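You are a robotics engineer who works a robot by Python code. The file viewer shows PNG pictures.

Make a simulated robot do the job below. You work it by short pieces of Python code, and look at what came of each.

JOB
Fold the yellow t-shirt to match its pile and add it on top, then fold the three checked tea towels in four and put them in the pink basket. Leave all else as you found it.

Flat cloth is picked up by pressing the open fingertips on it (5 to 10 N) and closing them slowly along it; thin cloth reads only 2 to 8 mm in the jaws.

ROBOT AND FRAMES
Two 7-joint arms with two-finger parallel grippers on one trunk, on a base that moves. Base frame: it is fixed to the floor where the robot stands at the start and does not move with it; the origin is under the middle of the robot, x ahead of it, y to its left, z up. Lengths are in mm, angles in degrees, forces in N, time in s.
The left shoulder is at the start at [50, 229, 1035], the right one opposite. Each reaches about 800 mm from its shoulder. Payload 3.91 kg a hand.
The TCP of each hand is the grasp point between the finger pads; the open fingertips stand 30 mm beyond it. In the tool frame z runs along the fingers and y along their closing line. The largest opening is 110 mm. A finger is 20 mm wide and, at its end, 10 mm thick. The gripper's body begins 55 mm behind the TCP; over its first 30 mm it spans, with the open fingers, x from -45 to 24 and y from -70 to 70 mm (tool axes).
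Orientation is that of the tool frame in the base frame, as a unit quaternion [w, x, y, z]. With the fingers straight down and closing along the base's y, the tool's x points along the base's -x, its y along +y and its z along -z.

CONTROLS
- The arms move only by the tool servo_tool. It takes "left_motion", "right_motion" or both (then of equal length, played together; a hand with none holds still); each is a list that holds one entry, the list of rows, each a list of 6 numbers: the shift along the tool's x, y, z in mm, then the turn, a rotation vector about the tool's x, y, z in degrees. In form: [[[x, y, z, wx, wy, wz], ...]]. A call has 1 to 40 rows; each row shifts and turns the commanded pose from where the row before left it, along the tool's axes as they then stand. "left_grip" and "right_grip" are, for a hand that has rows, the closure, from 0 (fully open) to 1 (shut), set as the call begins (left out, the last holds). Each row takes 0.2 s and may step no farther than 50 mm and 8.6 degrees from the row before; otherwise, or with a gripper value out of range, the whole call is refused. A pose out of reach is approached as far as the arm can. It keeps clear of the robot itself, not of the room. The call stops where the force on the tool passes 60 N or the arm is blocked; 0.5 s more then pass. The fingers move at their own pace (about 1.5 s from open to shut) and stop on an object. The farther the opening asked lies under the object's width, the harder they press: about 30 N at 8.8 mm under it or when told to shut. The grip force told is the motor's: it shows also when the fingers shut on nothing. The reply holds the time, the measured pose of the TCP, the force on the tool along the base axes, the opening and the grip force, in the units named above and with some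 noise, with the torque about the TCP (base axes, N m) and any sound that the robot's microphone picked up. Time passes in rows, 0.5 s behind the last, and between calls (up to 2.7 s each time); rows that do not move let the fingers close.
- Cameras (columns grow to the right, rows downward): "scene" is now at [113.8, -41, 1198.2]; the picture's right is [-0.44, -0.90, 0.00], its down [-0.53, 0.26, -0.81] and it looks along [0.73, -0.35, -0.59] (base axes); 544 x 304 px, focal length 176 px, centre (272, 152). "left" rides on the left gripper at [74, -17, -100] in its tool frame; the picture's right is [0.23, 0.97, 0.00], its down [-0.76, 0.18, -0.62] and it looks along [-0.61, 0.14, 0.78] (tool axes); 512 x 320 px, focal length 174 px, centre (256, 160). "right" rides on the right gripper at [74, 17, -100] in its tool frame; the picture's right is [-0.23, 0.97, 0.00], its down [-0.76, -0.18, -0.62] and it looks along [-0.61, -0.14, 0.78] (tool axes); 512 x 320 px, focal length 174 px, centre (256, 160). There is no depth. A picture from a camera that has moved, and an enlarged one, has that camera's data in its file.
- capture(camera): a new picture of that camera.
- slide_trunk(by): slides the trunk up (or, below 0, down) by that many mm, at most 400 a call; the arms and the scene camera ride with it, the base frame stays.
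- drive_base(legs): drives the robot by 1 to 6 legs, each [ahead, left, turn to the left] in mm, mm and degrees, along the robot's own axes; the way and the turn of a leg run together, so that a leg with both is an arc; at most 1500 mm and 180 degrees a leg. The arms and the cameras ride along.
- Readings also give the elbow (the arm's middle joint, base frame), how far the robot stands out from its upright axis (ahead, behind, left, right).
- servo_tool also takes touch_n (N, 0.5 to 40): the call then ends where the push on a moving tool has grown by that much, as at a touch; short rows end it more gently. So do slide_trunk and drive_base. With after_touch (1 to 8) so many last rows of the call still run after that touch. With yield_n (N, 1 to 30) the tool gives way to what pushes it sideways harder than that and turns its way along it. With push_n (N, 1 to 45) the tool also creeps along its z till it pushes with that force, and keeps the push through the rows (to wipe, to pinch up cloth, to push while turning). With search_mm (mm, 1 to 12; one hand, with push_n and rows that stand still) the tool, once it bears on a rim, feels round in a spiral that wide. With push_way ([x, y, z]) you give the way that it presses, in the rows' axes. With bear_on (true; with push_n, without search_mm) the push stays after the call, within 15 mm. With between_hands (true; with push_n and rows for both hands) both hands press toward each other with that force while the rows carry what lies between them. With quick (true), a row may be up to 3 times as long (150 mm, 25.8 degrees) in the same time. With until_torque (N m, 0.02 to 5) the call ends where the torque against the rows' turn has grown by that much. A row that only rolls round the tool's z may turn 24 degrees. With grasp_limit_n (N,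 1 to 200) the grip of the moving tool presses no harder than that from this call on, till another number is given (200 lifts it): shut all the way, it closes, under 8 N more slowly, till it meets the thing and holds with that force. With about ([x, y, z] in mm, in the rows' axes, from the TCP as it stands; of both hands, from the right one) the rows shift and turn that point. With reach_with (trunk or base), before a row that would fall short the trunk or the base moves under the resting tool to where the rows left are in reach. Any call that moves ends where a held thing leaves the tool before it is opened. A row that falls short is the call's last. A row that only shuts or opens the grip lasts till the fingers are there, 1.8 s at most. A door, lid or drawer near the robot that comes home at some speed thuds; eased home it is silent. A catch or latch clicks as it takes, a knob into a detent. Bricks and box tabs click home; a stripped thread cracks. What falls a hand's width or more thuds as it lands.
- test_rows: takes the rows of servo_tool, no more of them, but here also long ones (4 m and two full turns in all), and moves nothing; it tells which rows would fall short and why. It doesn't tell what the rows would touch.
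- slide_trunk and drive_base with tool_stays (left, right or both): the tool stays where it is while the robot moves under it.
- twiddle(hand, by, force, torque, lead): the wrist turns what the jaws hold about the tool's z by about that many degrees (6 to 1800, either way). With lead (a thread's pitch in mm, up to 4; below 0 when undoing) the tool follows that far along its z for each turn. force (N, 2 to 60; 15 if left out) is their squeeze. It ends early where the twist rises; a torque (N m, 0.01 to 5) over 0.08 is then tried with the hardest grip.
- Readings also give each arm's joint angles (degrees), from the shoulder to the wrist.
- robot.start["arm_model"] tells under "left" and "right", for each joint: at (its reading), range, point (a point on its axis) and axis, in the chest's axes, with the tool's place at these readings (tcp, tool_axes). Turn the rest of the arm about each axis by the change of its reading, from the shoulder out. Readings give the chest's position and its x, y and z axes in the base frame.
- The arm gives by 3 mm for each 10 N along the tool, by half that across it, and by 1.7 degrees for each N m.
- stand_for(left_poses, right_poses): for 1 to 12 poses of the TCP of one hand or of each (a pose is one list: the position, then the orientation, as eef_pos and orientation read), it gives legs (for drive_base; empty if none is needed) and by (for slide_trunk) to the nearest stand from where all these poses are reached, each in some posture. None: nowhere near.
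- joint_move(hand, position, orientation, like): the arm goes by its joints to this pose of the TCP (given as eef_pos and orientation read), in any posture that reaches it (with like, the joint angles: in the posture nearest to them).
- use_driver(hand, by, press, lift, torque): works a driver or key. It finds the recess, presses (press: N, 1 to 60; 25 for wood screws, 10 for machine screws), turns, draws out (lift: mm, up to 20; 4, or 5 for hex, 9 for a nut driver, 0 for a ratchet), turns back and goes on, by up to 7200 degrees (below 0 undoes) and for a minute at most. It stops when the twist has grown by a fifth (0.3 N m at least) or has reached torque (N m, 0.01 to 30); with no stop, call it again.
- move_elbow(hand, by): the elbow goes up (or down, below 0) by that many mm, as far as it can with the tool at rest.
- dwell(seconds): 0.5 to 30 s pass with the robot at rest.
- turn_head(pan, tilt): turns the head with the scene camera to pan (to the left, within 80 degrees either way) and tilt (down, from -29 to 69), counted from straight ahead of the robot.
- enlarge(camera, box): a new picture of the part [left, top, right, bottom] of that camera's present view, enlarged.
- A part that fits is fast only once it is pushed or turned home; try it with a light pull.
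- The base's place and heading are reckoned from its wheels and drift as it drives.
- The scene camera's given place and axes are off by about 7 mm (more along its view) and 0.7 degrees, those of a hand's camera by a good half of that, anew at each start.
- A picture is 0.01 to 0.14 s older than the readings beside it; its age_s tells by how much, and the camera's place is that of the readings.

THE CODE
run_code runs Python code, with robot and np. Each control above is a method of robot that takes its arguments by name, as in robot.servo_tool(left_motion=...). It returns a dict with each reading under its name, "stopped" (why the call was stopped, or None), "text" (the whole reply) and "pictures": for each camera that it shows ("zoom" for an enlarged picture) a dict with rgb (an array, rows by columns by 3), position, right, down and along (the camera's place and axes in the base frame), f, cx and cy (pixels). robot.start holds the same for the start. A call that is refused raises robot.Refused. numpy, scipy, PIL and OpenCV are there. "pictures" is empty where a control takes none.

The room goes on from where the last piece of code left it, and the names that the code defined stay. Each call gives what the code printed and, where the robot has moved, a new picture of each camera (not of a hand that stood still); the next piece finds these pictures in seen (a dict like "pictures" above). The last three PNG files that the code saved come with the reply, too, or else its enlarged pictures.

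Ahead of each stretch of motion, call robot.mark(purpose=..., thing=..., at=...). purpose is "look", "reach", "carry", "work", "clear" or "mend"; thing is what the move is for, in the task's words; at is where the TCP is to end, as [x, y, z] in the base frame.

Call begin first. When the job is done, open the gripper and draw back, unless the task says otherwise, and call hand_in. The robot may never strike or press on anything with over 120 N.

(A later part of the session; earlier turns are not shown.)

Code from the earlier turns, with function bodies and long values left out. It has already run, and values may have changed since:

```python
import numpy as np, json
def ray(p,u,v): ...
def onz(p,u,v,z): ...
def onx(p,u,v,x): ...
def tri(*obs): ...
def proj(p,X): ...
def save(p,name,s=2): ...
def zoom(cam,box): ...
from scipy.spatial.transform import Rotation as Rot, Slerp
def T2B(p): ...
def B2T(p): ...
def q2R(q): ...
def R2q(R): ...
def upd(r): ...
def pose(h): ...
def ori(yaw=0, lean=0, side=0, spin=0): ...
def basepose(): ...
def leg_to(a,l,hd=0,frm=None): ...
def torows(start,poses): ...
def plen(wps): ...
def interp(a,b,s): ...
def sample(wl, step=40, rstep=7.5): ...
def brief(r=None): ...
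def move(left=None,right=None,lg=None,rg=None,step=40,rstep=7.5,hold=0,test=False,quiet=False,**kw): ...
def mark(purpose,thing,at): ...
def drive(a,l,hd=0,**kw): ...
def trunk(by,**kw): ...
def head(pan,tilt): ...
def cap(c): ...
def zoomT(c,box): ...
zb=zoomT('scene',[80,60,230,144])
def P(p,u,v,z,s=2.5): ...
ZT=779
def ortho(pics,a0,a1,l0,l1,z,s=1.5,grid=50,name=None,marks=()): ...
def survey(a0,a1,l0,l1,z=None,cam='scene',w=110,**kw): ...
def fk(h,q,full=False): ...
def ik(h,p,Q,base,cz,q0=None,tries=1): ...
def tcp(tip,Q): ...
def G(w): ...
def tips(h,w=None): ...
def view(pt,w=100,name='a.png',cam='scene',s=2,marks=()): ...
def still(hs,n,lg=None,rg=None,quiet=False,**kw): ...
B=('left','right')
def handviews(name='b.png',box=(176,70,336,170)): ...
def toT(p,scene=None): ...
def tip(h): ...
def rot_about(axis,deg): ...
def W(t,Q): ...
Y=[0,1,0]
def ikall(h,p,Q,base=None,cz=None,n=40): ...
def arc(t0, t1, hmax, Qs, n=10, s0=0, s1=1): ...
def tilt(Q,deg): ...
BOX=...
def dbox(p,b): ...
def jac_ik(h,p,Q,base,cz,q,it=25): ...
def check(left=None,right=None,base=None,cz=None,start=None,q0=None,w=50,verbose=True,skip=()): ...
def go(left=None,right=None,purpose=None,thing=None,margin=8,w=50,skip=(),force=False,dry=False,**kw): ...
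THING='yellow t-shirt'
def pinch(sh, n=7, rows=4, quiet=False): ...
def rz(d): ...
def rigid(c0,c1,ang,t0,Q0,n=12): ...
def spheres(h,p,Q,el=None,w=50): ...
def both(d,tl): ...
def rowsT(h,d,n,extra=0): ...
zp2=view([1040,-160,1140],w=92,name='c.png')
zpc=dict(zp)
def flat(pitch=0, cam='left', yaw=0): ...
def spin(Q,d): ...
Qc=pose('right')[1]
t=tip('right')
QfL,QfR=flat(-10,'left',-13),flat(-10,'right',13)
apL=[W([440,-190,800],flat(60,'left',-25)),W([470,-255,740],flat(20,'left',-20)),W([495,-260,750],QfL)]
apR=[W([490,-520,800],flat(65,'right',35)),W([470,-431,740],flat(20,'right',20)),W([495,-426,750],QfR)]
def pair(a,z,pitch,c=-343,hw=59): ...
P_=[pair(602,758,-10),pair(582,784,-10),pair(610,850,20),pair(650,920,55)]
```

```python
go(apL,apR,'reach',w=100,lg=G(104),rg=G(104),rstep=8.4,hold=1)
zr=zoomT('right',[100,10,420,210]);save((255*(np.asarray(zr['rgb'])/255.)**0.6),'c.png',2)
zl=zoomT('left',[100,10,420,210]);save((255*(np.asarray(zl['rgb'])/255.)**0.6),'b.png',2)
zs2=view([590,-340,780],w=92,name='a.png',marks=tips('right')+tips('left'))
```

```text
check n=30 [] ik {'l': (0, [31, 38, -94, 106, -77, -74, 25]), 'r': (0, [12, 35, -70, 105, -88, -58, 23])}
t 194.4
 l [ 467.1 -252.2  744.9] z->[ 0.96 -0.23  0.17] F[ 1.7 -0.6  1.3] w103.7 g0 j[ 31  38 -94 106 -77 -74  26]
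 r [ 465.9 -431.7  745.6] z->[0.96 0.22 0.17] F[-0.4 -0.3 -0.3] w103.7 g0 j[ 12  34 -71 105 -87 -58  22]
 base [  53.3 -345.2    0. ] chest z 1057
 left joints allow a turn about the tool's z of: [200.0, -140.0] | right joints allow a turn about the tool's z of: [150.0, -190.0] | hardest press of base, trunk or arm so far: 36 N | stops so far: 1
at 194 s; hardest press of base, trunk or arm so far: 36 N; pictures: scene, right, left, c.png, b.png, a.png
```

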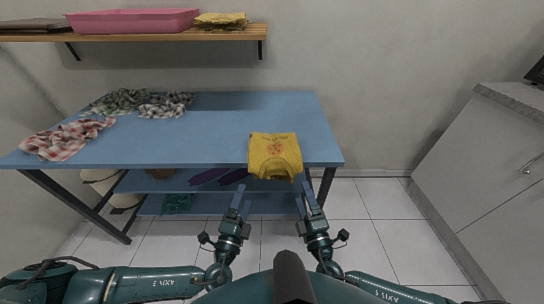

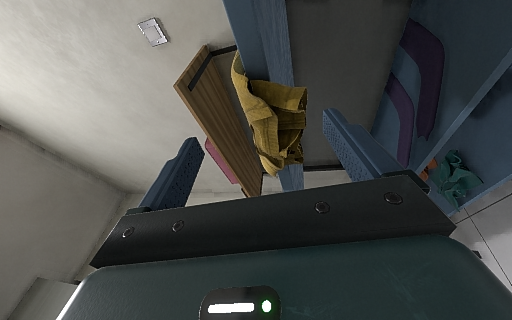

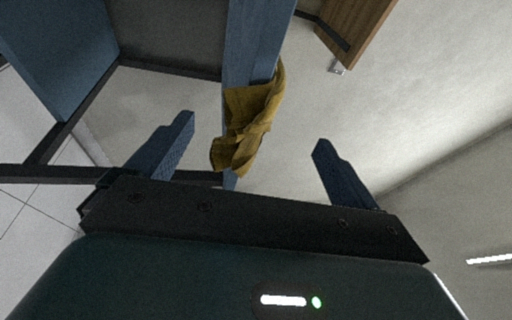

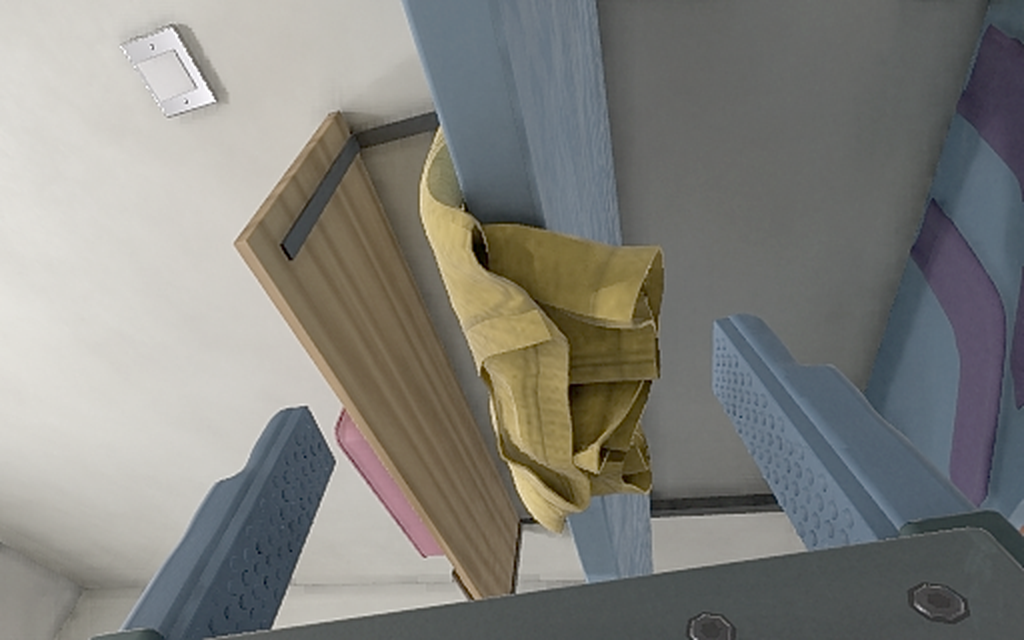

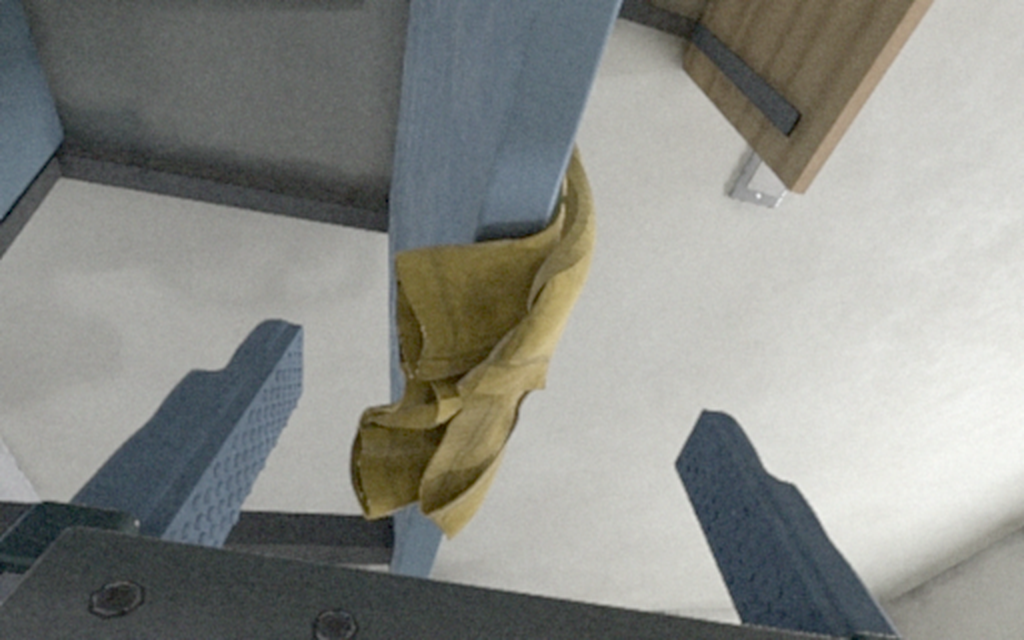

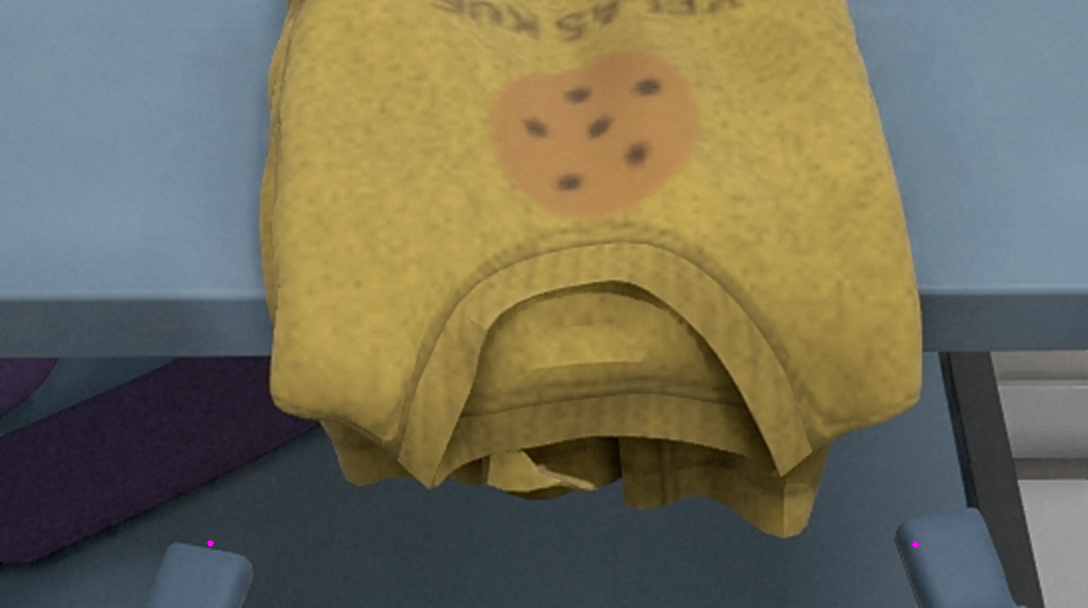

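```python
def T3(*a): 
    X,res=tri(*[(p,u/2,v/2) for p,u,v in a]);return X.round(),np.round(res)
print('hemR',T3((zr,662,250),(zl,367,518)),T3((zr,662,250),(zs2,808,527)))
print('hemR2',T3((zr,636,320),(zs2,783,490)))
print('hemL',T3((zl,396,255),(zr,650,490)),T3((zl,396,255),(zs2,350,485)))
print('hemMid',T3((zr,660,378),(zs2,627,505)))
print('shR',T3((zl,450,537),(zs2,918,400)),'shL',T3((zr,556,533),(zs2,273,400)))
print('tipR',T3((zr,553,338),(zs2,781,476)),'tipL',T3((zl,460,395),(zs2,432,487)))
for z_,pts in((zr,((403,3),(440,125),(490,3),(540,220),(587,580))),(zl,((615,3),(553,220),(545,3),(480,225),(432,570)))):
    print([onx(z_,u/2,v/2,596).round() for u,v in pts])
print(onz(zs2,50,149,779),onz(zs2,500,146,779))
```

```text
hemR (array([ 559., -419.,  716.]), array([10., 10.])) (array([ 568., -416.,  706.]), array([1., 1.]))
hemR2 (array([ 563., -401.,  721.]), array([10., 10.]))
hemL (array([ 573., -270.,  721.]), array([3., 3.])) (array([ 576., -275.,  723.]), array([4., 4.]))
hemMid (array([ 570., -359.,  711.]), array([4., 4.]))
shR (array([ 561., -441.,  776.]), array([1., 1.])) shL (array([ 558., -259.,  773.]), array([4., 4.]))
tipR (array([ 552., -401.,  747.]), array([4., 4.])) tipL (array([ 546., -306.,  754.]), array([1., 1.]))
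[array([ 596., -492.,  775.]), array([ 596., -459.,  776.]), array([ 596., -486.,  750.]), array([ 596., -419.,  749.]), array([ 596., -120.,  774.])]
[array([ 596., -191.,  779.]), array([ 596., -258.,  783.]), array([ 596., -196.,  759.]), array([ 596., -266.,  756.]), array([ 596., -547.,  785.])]
[ 596.54769052 -207.83236044  779.        ] [ 598.10933868 -469.75422116  779.        ]
at 194 s; hardest press of base, trunk or arm so far: 36 N; pictures: none, as the robot has not moved
```

```python
def Cof(Fa,Fz,l): return [Fa-9.5,l,Fz+54]
def lat(a,l0,s): return l0+s*(582-a)*0.23   # follow the fingers' own line
pL=[W(Cof(a,z+9,lat(min(a-9.5,590),-290,1)),QfL) for a,z in((560,700),(628,711),(612,716),(598,727),(591,731))]
pR=[W(Cof(a,z,lat(min(a-9.5,590),-402,-1)),QfR) for a,z in((560,698),(628,709),(612,715),(598,728),(591,735))]
go(pL,pR,'reach',w=110,lg=0.0,rg=0.0,step=20,touch_n=8,quiet=True)
still(B,2,lg=1.0,rg=1.0,grasp_limit_n=25)
zr=zoomT('right',[130,20,400,200]);save((255*(np.asarray(zr['rgb'])/255.)**0.6),'c.png',2)
zl=zoomT('left',[130,20,400,200]);save((255*(np.asarray(zl['rgb'])/255.)**0.6),'b.png',2)
zs2=view([610,-340,780],w=92,name='a.png')
```

```text
check n=8 [(28, ('arms', '', ''), 5)] ik {'l': (0, [40, 32, -88, 100, -66, -65, 22]), 'r': (0, [22, 28, -66, 100, -76, -50, 17])}
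t 204.8
 l [ 552.6 -283.1  788.4] z->[ 0.96 -0.22  0.18] F[ 2.  -0.5  1.4] w7.3 g24 j[ 40  32 -88 101 -66 -66  21]
 r [ 551.7 -408.8  783.1] z->[0.96 0.23 0.18] F[-0.4 -0.1 -0.1] w7.3 g24 j[ 22  28 -66  99 -77 -50  16]
 base [  53.3 -345.2    0. ] chest z 1056
 left joints allow a turn about the tool's z of: [220.0, -160.0] | right joints allow a turn about the tool's z of: [150.0, -200.0] | hardest press of base, trunk or arm so far: 36 N | stops so far: 1
at 205 s; hardest press of base, trunk or arm so far: 36 N; pictures: scene, right, left, c.png, b.png, a.png
```

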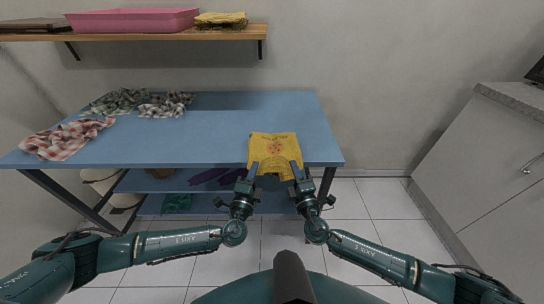

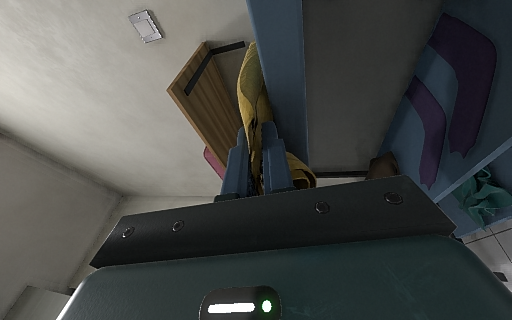

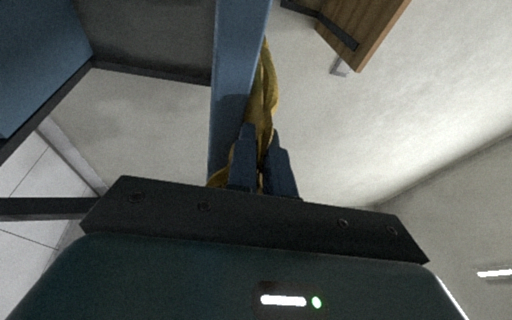

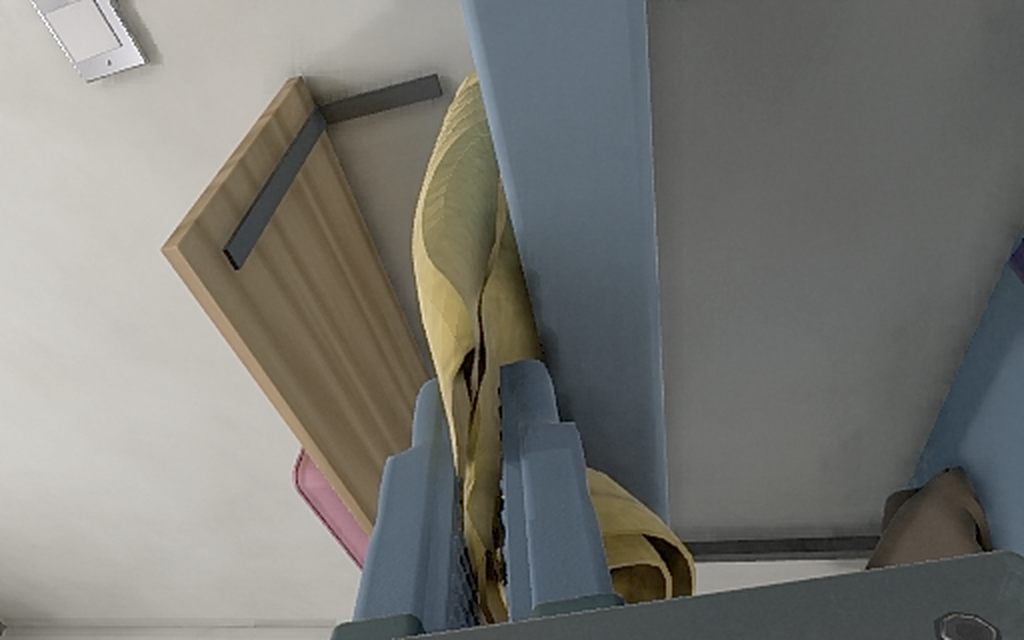

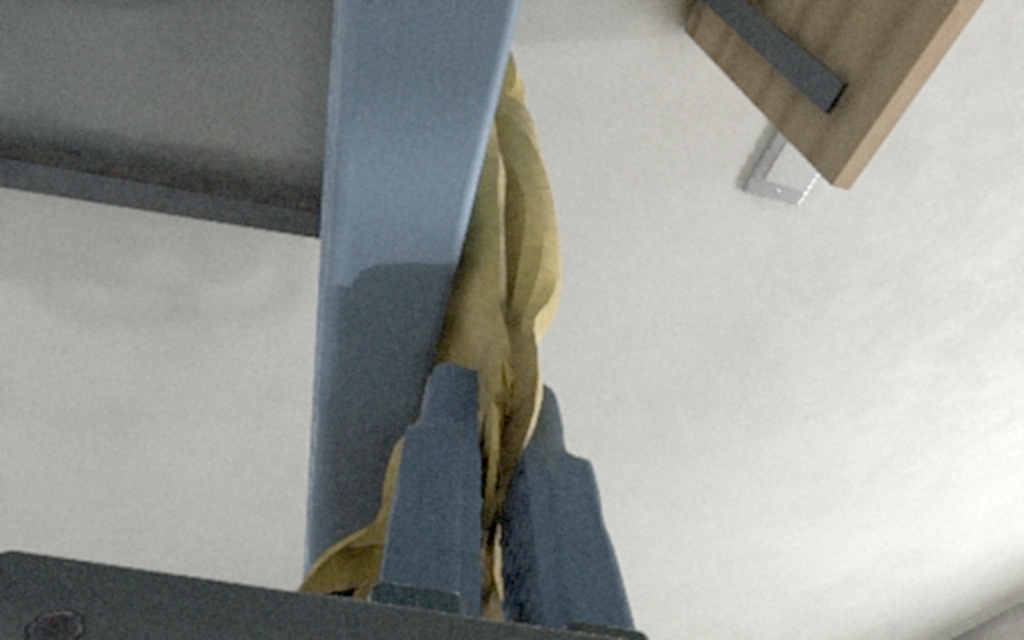

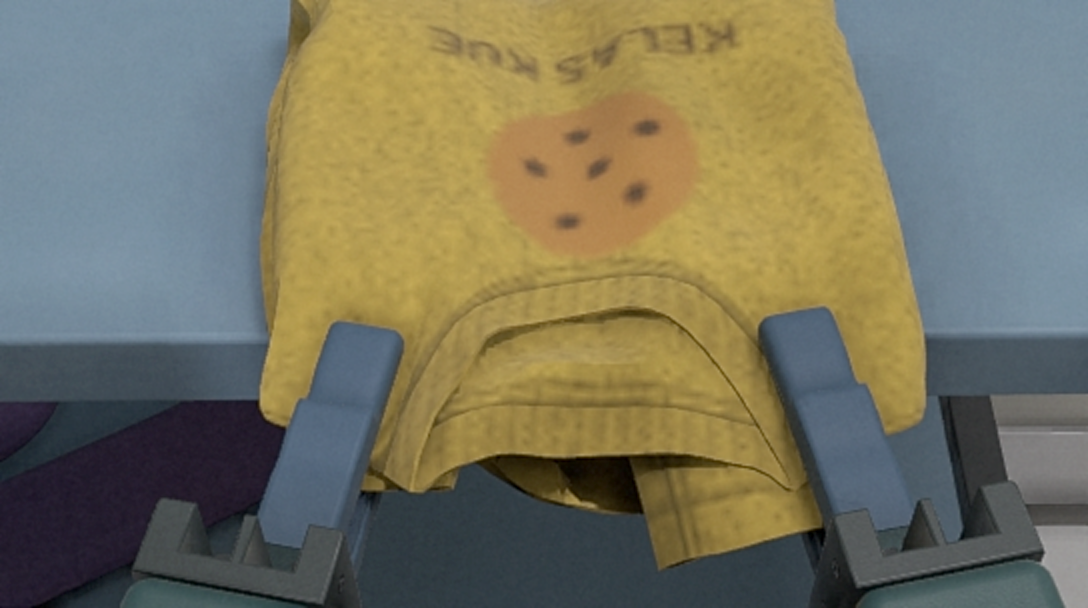

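```python
tL,tR=tip('left'),tip('right');print(tL,tR)
def pair(a,z,pitch,c=-346,hw=57): return W([a,c+hw,z+2.5],rot_about(Y,pitch+10)@QfL),W([a,c-hw,z-2.5],rot_about(Y,pitch+10)@QfR)
def gop(lst,purpose='carry',**kw):
    P_=[pair(*x) for x in lst];return go([p[0] for p in P_],[p[1] for p in P_],purpose,**kw)
gop([(590,820,5),(620,870,25),(665,940,45),(640,1020,48),(590,1100,48)],w=8,step=28,rstep=6)
mark('carry',THING,[900,-157,1360])
trunk(240)
drive(385,-157,0)
head(0,30)
zs2=view([960,-157,1250],w=260,name='a.png')
zr=cap('right');save((255*(np.asarray(zr['rgb'])/255.)**0.6),'c.png',2)
```

```text
[ 581.40291395 -289.6753981   793.6617038 ] [ 580.4073139  -401.97383766  788.40135717]
 check n=16 [(32, ('arms', '', ''), 0)] ik {'l': (0, [95, 25, -56, 101, 65, -98, -26]), 'r': (0, [82, 15, -39, 102, 50, -111, -35])}
t 208.5
 l [ 569.8 -282.8 1124.3] z->[ 0.66 -0.22 -0.72] F[ 0.1 -0.2  0.5] w6.8 g26 j[ 95  26 -57 102  65 -98 -26]
 r [ 570.6 -411.5 1119.5] z->[ 0.66  0.22 -0.72] F[-0.  -0.2 -0.2] w7.0 g23 j[  88   21  -48  102   58 -104  -29]
 base [  53.3 -345.2    0. ] chest z 1057
 left joints allow a turn about the tool's z of: [150.0, -210.0] | right joints allow a turn about the tool's z of: [210.0, -150.0] | hardest press of base, trunk or arm so far: 36 N | stops so far: 1
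t 212.1
 l [ 570.5 -282.5 1349.1] z->[ 0.66 -0.22 -0.72] F[-0.2  0.   0.6] w6.8 g27 j[ 95  26 -57 102  65 -97 -25]
 r [ 572.  -411.5 1344.4] z->[ 0.66  0.22 -0.72] F[-0.2 -0.4 -0.1] w7.0 g24 j[  87   21  -48  102   57 -104  -29]
 base [  53.3 -345.2    0. ] chest z 1283
 right hand out of reach, approached as far as the arm can: row 1 | hardest press of base, trunk or arm so far: 36 N | stops so far: 1
t 214.9
 l [ 902.8  -92.5 1349.7] z->[ 0.66 -0.22 -0.72] F[-0.1  0.1  0.4] w6.8 g27 j[ 95  26 -57 102  65 -98 -25]
 r [ 904.8 -221.4 1345. ] z->[ 0.65  0.22 -0.72] F[ 0.1 -0.2 -0.4] w7.0 g24 j[  88   21  -48  102   57 -104  -29]
 base [ 385.5 -159.5    0.1] chest z 1283
 hardest press of base, trunk or arm so far: 36 N | stops so far: 1
at 217 s; hardest press of base, trunk or arm so far: 36 N; pictures: scene, right, left, a.png, c.png
```

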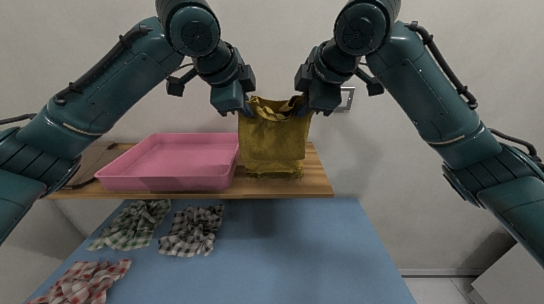

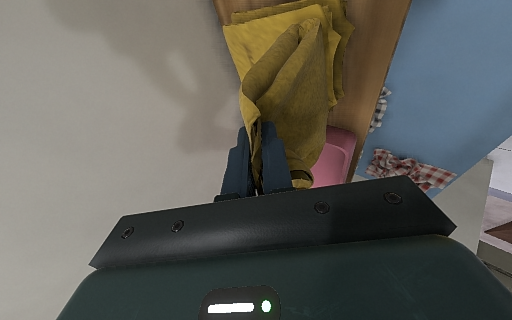

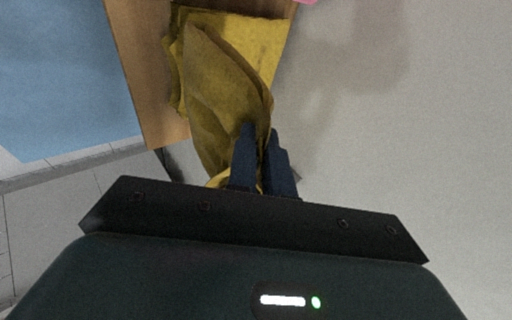

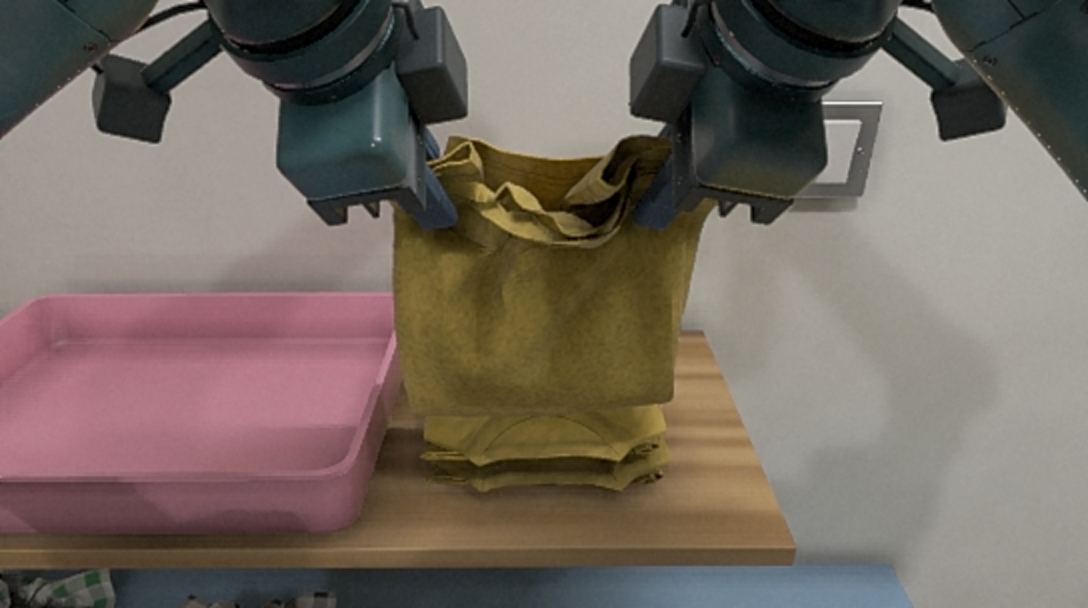

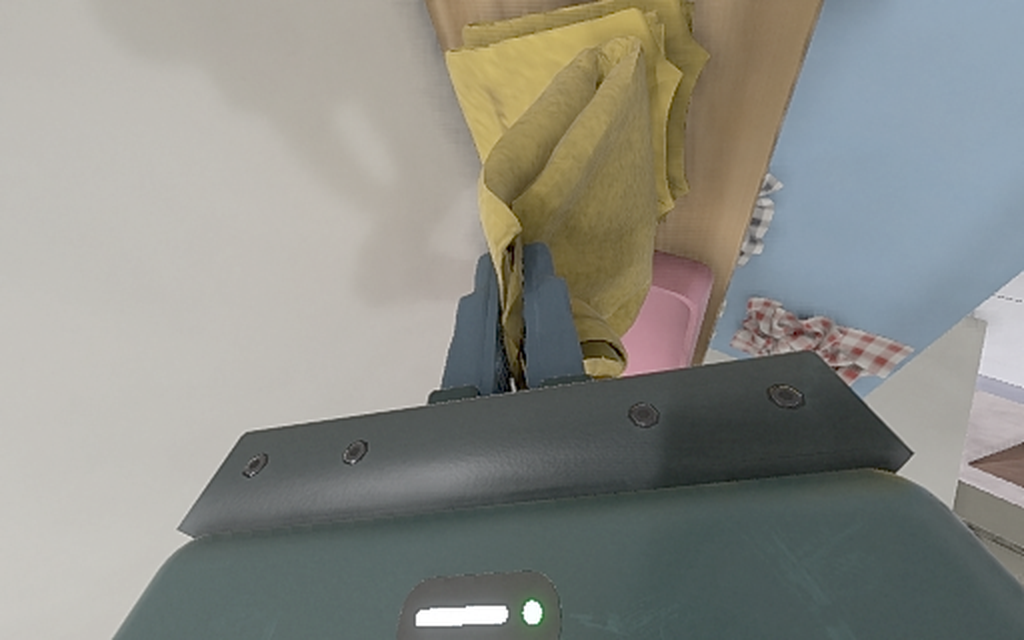

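```python
zl=cap('left')
print('botR',T3((zr,630,38),(zs2,672,402)),'botL',T3((zl,190*2,25*2),(zs2,412,413)))
zp3=view([960,-157,1150],w=92,name='a.png')
ortho([zoomT('right',[200,0,400,125])],880,1210,-330,-100,1150,name='c.png',s=2.5,grid=25);ortho([zoomT('left',[120,0,320,125])],880,1210,-230,0,1154,name='b.png',s=2.5,grid=25);
print(tip('left'),tip('right'))
```

```text
botR (array([ 943., -246., 1183.]), array([1., 1.])) botL (array([ 932.,  -70., 1185.]), array([4., 4.]))
[ 922.30846734  -99.28018391 1328.49254393] [ 924.30571567 -214.924311   1323.54432395]
at 218 s; hardest press of base, trunk or arm so far: 36 N; pictures: a.png, c.png, b.png
```

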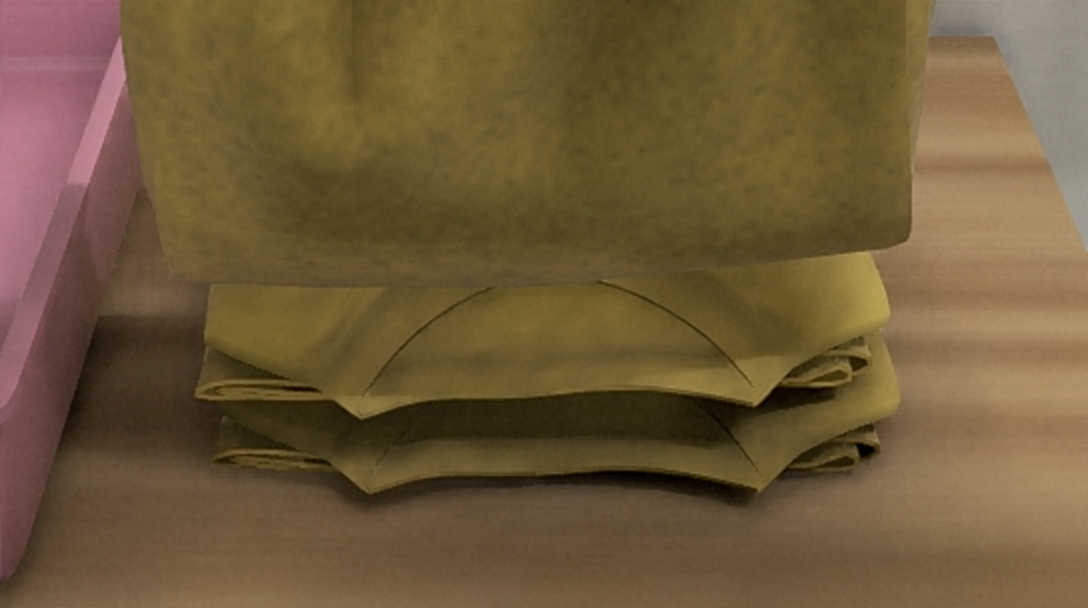

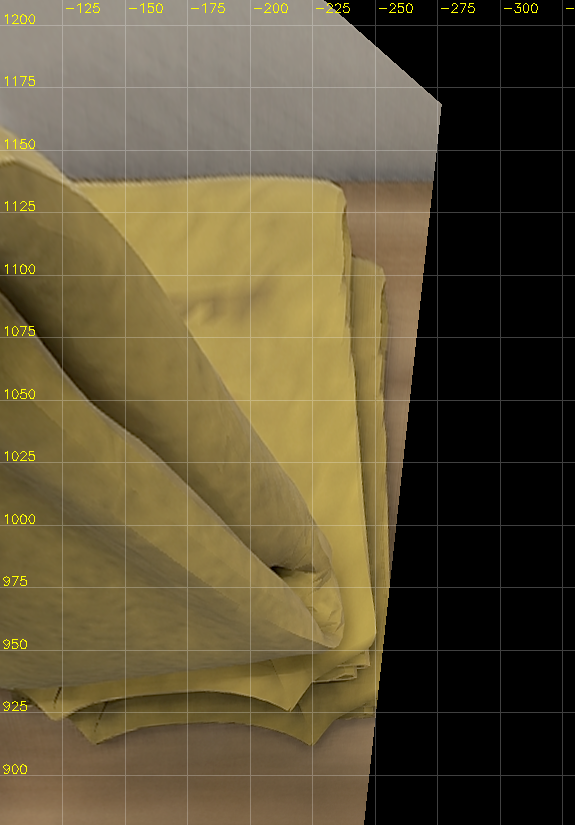

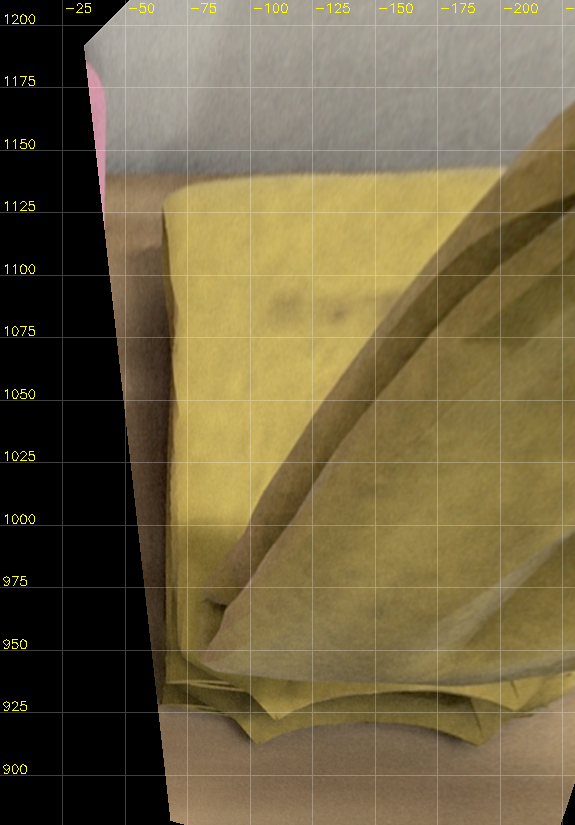

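```python
c=-156
gop([(1105,1328,45,c,57),(1103,1296,43,c,57),(1065,1262,38,c,57),(1020,1222,30,c,57),(990,1188,23,c,57)],w=8,step=22,rstep=6,skip=(('finger','pile'),),hold=1)
zs2=view([1000,-157,1170],w=130,name='a.png')
zr=zoomT('right',[130,0,450,200]);save((255*(np.asarray(zr['rgb'])/255.)**0.6),'c.png',2)
zl=zoomT('left',[100,0,420,200]);save((255*(np.asarray(zl['rgb'])/255.)**0.6),'b.png',2)
```

```text
check n=16 [(13, ('l', 'body', 'basket'), 15), (13, ('l', 'cam', 'basket'), 15), (30, ('r', 'body', 'pile'), 15), (31, ('l', 'finger', 'basket'), 15), (32, ('l', 'body', 'pile'), 15), (33, ('arms', '', ''), 7)] ik {'l': (0, [72, 34, -71, 112, 20, -69, -18]), 'r': (0, [63, 30, -62, 111, 16, -72, -25])}
t 222.5
 l [ 962.4  -93.3 1201.5] z->[ 0.9  -0.22 -0.38] F[ 0.7 -0.1  1.1] w6.8 g26 j[ 71  33 -70 112  19 -70 -18]
 r [ 963.2 -219.2 1196.9] z->[ 0.9   0.22 -0.38] F[-0.1 -0.3 -0.2] w7.0 g24 j[ 62  29 -61 111  16 -72 -26]
 base [ 385.8 -159.4    0.1] chest z 1286
 left joints allow a turn about the tool's z of: [220.0, -210.0] | right joints allow a turn about the tool's z of: [180.0, -220.0] | hardest press of base, trunk or arm so far: 36 N | stops so far: 1
at 224 s; hardest press of base, trunk or arm so far: 36 N; pictures: scene, right, left, a.png, c.png, b.png
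```

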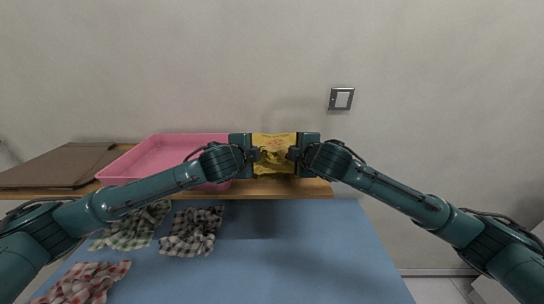

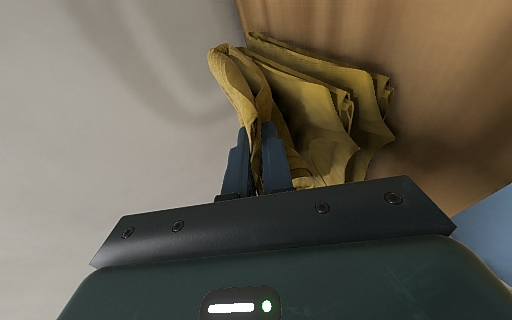

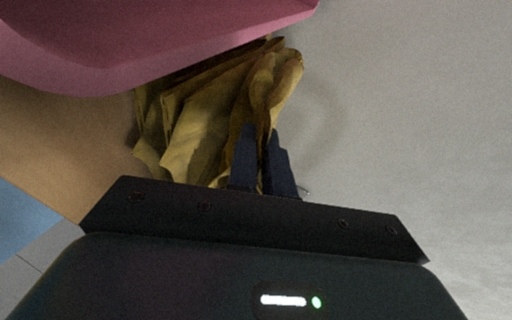

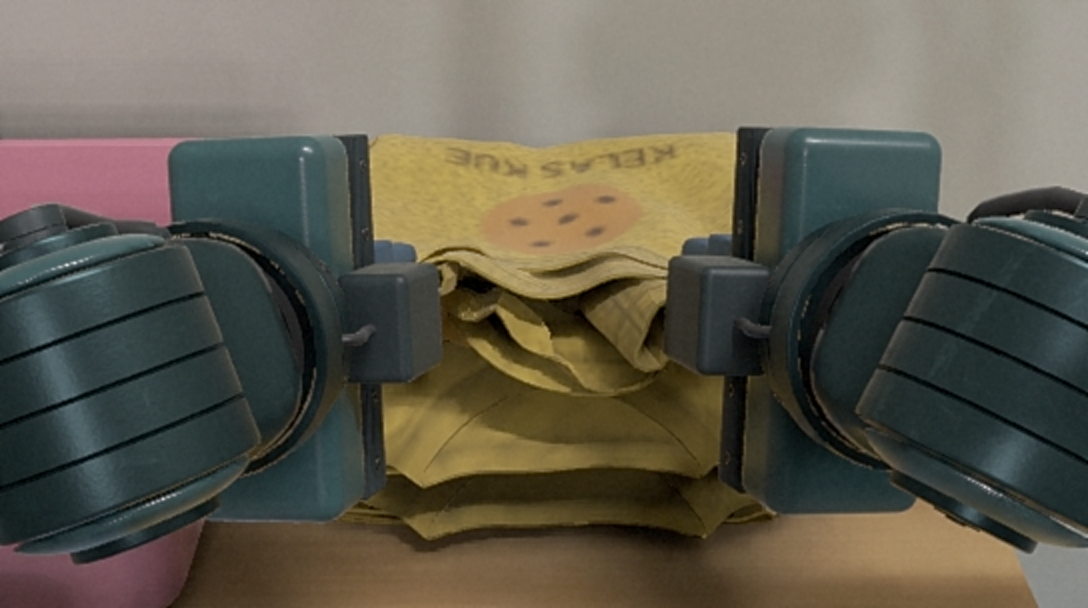

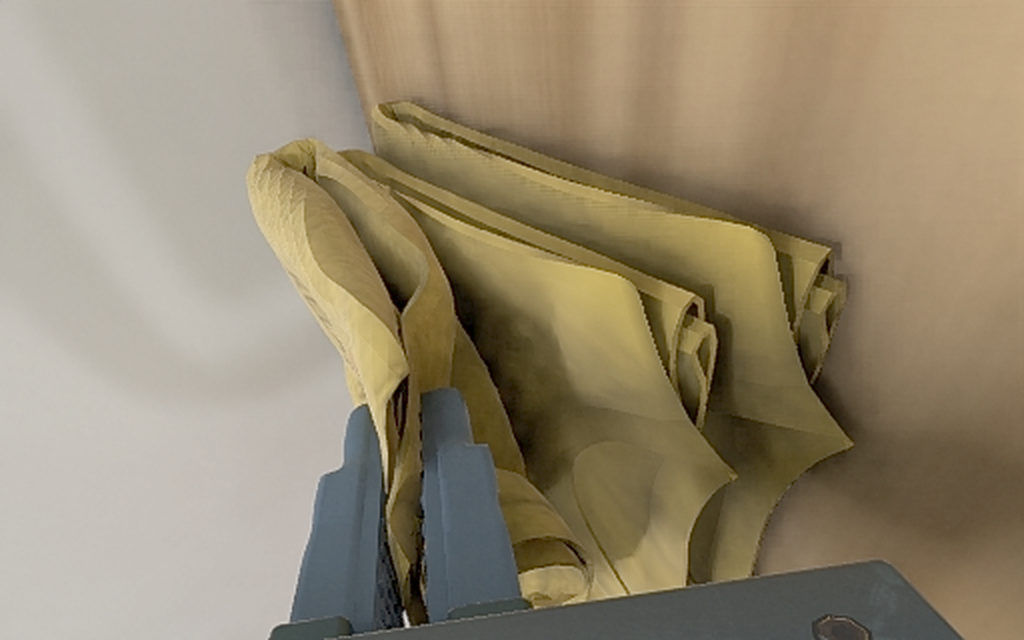

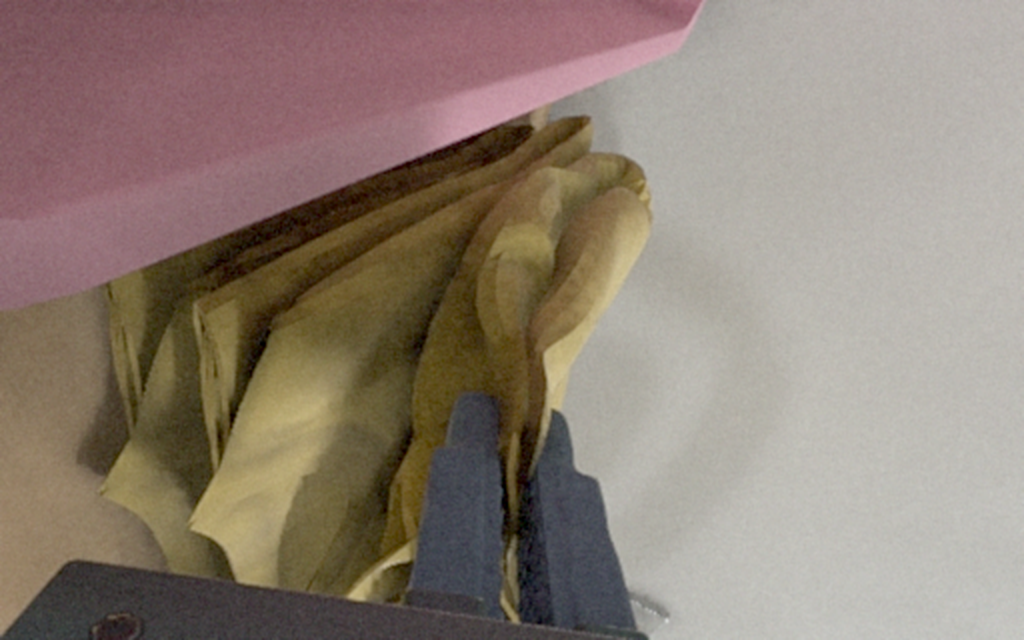

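```python
X,res=tri((zpc,268/2.5,112/2.5),(zp2,170/2,130/2));print('rimBR',X.round(),res);zr_=X[2]
zbc=dict(zb);Rc=Rot.from_rotvec(-zb['down']*np.radians(0.35)).as_matrix()
for k in('right','down','along'):zbc[k]=Rc@zb[k]
zbc['position']=zb['position']-4.5*zbc['right']+np.array([-1.5,0,0])
ortho([zbc],820,1230,-120,420,zr_,name='a.png',s=2,grid=25)
print('fold',onz(zs2,700/2,132/2,1178),onz(zs2,390/2,135/2,1178),T3((zr,255,160),(zs2,735,133)))
```

```text
rimBR [1153.  -30. 1166.] [0.08234233312994277, 0.08234233312988945]
fold [1152.08887468 -227.21997281 1178.        ] [1148.71299206  -81.38841008 1178.        ] (array([1154., -242., 1173.]), array([4., 4.]))
at 224 s; hardest press of base, trunk or arm so far: 36 N; pictures: a.png
```

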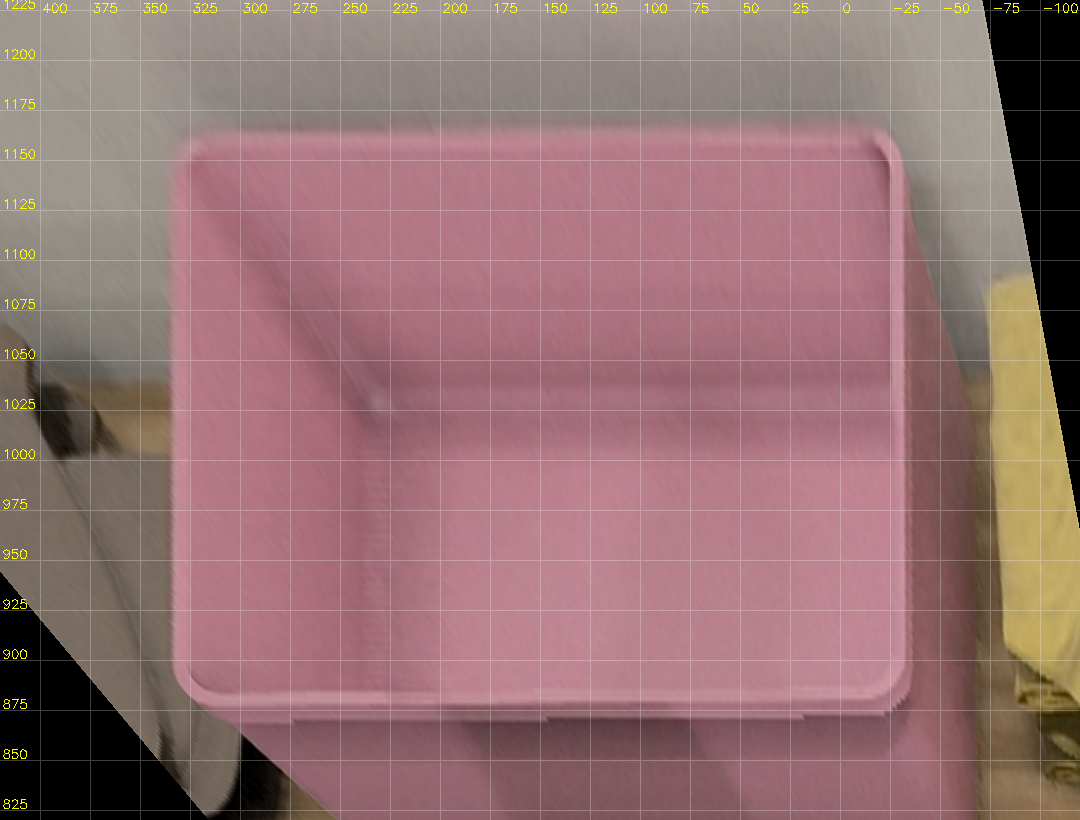

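```python
BOX['basket']=([875,-34,1108],[1168,337,1169])
sk=(('finger','pile'),)
gop([(979,1170,26,c,57)],w=8,step=10,rstep=6,skip=sk,touch_n=3,margin=5)
mark('clear',THING,[860,-156,1200])
gop([(982,1178,26,c,57)],None,w=26,step=4,skip=sk,lg=G(26),rg=G(26),grasp_limit_n=200,margin=5,hold=1,quiet=True)
gop([(940,1178,26,c,66),(880,1180,26,c,80),(820,1200,30,c,130)],'clear',w=26,step=18,skip=sk,margin=5)
zs2=view([1020,-157,1160],w=92,name='a.png')
zr=zoomT('right',[130,0,450,200]);save((255*(np.asarray(zr['rgb'])/255.)**0.6),'c.png',2)
ortho([zs2],880,1210,-300,-20,1165,name='b.png',s=2.5,grid=25);
```

```text
check n=1 [(4, ('l', 'cam', 'basket'), 0), (20, ('l', 'body', 'basket'), 0), (33, ('arms', '', ''), 0)] ik {'l': (0, [70, 34, -70, 113, 21, -71, -18]), 'r': (0, [61, 30, -61, 112, 17, -73, -25])}
Traceback (most recent call last):
  File "code78", line 4, in <module>
    gop([(979,1170,26,c,57)],w=8,step=10,rstep=6,skip=sk,touch_n=3,margin=5)
    ~~~^^^^^^^^^^^^^^^^^^^^^^^^^^^^^^^^^^^^^^^^^^^^^^^^^^^^^^^^^^^^^^^^^^^^^
  File "code74", line 5, in gop
    P_=[pair(*x) for x in lst];return go([p[0] for p in P_],[p[1] for p in P_],purpose,**kw)
                                      ~~^^^^^^^^^^^^^^^^^^^^^^^^^^^^^^^^^^^^^^^^^^^^^^^^^^^^
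  File "code31", line 65, in go
    if not(ok or force): raise RuntimeError('not moved: clearance %.0f'%m)
                         ^^^^^^^^^^^^^^^^^^^^^^^^^^^^^^^^^^^^^^^^^^^^^^^^^
RuntimeError: not moved: clearance 4
at 226 s; hardest press of base, trunk or arm so far: 36 N; pictures: scene
```

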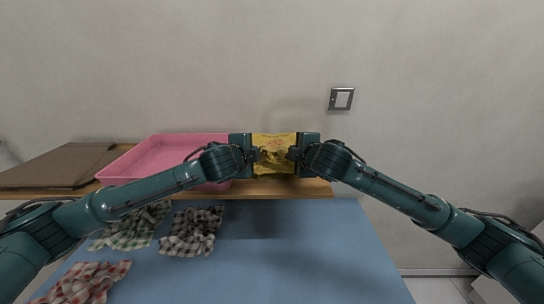

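```python
gop([(980,1171,32,c,57)],w=8,step=10,rstep=6,skip=sk,touch_n=3,margin=8)
mark('clear',THING,[860,-156,1200])
gop([(984,1179,32,c,57)],None,w=26,step=4,skip=sk,lg=G(26),rg=G(26),grasp_limit_n=200,hold=1,quiet=True)
gop([(945,1180,30,c,66),(885,1182,28,c,80),(820,1200,30,c,130)],'clear',w=26,step=18,skip=sk)
zs2=view([1020,-157,1160],w=92,name='a.png')
zr=zoomT('right',[130,0,450,200]);save((255*(np.asarray(zr['rgb'])/255.)**0.6),'c.png',2)
ortho([zs2],880,1210,-300,-20,1165,name='b.png',s=2.5,grid=25);
```

```text
check n=2 [(16, ('l', 'cam', 'basket'), 0), (20, ('l', 'body', 'basket'), 0), (32, ('arms', '', ''), 0)] ik {'l': (0, [72, 33, -69, 110, 30, -73, -21]), 'r': (0, [64, 29, -60, 110, 25, -77, -27])}
t 230.0
 l [ 955.   -91.5 1189.4] z->[ 0.83 -0.22 -0.51] F[0.5 0.1 1.2] w6.8 g26 j[ 72  33 -68 111  29 -73 -21]
 r [ 954.6 -220.3 1183.8] z->[ 0.83  0.22 -0.5 ] F[ 0.1 -0.1 -0.2] w7.0 g24 j[ 63  29 -60 110  24 -76 -27]
 base [ 385.8 -159.3    0.1] chest z 1286
 left joints allow a turn about the tool's z of: [220.0, -230.0] | right joints allow a turn about the tool's z of: [190.0, -220.0] | hardest press of base, trunk or arm so far: 36 N | stops so far: 1
 check n=1 [(22, ('l', 'body', 'basket'), 0), (24, ('l', 'cam', 'basket'), 0), (33, ('arms', '', ''), 0)] ik {'l': (0, [73, 32, -68, 109, 31, -73, -22]), 'r': (0, [65, 28, -59, 109, 26, -77, -28])}
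 check n=8 [(26, ('l', 'body', 'basket'), 0), (27, ('l', 'cam', 'basket'), 0), (29, ('l', 'finger', 'basket'), 4)] ik {'l': (19, [74, 53, -64, 144, 40, -85, -12]), 'r': (19, [59, 46, -51, 144, 34, -93, -20])}
  left hand would fall short: row 10, 11 (row 10: joint 4 at its end (1 is at the shoulder); short by 10.0 mm and 0.0 degrees; the last pose is in reach with the trunk moved by -100.0 mm; with reach_with the robot looks for a place from which the rows are in reach)
right hand would fall short: row 10, 11 (row 10: joint 4 at its end (1 is at the shoulder); short by 7.0 mm and 0.0 degrees; the last pose is in reach with the trunk moved by -100.0 mm; with reach_with the robot looks for a place from which the rows are in reach)
Traceback (most recent call last):
  File "code79", line 5, in <module>
    gop([(945,1180,30,c,66),(885,1182,28,c,80),(820,1200,30,c,130)],'clear',w=26,step=18,skip=sk)
    ~~~^^^^^^^^^^^^^^^^^^^^^^^^^^^^^^^^^^^^^^^^^^^^^^^^^^^^^^^^^^^^^^^^^^^^^^^^^^^^^^^^^^^^^^^^^^
  File "code74", line 5, in gop
    P_=[pair(*x) for x in lst];return go([p[0] for p in P_],[p[1] for p in P_],purpose,**kw)
                                      ~~^^^^^^^^^^^^^^^^^^^^^^^^^^^^^^^^^^^^^^^^^^^^^^^^^^^^
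  File "code31", line 65, in go
    if not(ok or force): raise RuntimeError('not moved: clearance %.0f'%m)
                         ^^^^^^^^^^^^^^^^^^^^^^^^^^^^^^^^^^^^^^^^^^^^^^^^^
RuntimeError: not moved: clearance 26
at 231 s; hardest press of base, trunk or arm so far: 36 N; pictures: scene, right, left
```

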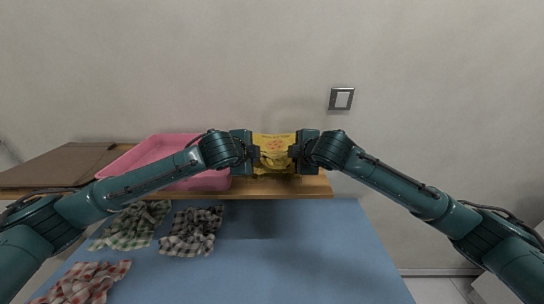

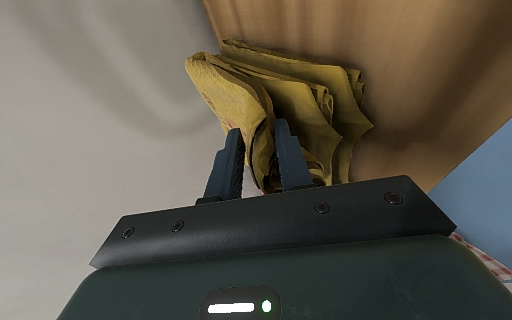

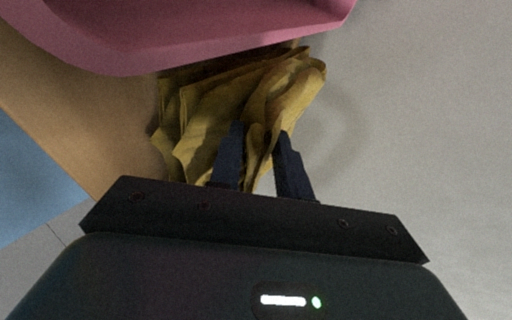

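```python
gop([(945,1180,30,c,66),(890,1182,30,c,80),(860,1205,42,c,110)],'clear',w=26,step=16,skip=sk)
zs2=view([1020,-157,1160],w=92,name='a.png')
zr=zoomT('right',[130,0,450,200]);save((255*(np.asarray(zr['rgb'])/255.)**0.6),'c.png',2)
ortho([zs2],880,1210,-300,-20,1165,name='b.png',s=2.5,grid=25);
```

```text
check n=6 [(27, ('l', 'body', 'basket'), 0), (27, ('l', 'cam', 'basket'), 0), (27, ('l', 'finger', 'basket'), 4)] ik {'l': (0, [75, 45, -59, 133, 51, -89, -16]), 'r': (0, [65, 39, -49, 133, 46, -97, -22])}
t 233.6
 l [ 838.3  -38.7 1227.8] z->[ 0.73 -0.23 -0.65] F[ 0.2 -0.   0.9] w25.7 g0 j[ 76  46 -59 133  52 -89 -16]
 r [ 838.9 -272.3 1223.3] z->[ 0.73  0.22 -0.65] F[-0.1 -0.1 -0.1] w26.0 g0 j[ 66  39 -50 132  47 -97 -22]
 base [ 385.8 -159.4    0.1] chest z 1283
 left joints allow a turn about the tool's z of: [170.0, -220.0] | right joints allow a turn about the tool's z of: [220.0, -170.0] | hardest press of base, trunk or arm so far: 36 N | stops so far: 1
at 234 s; hardest press of base, trunk or arm so far: 36 N; pictures: scene, right, left, a.png, c.png, b.png
```

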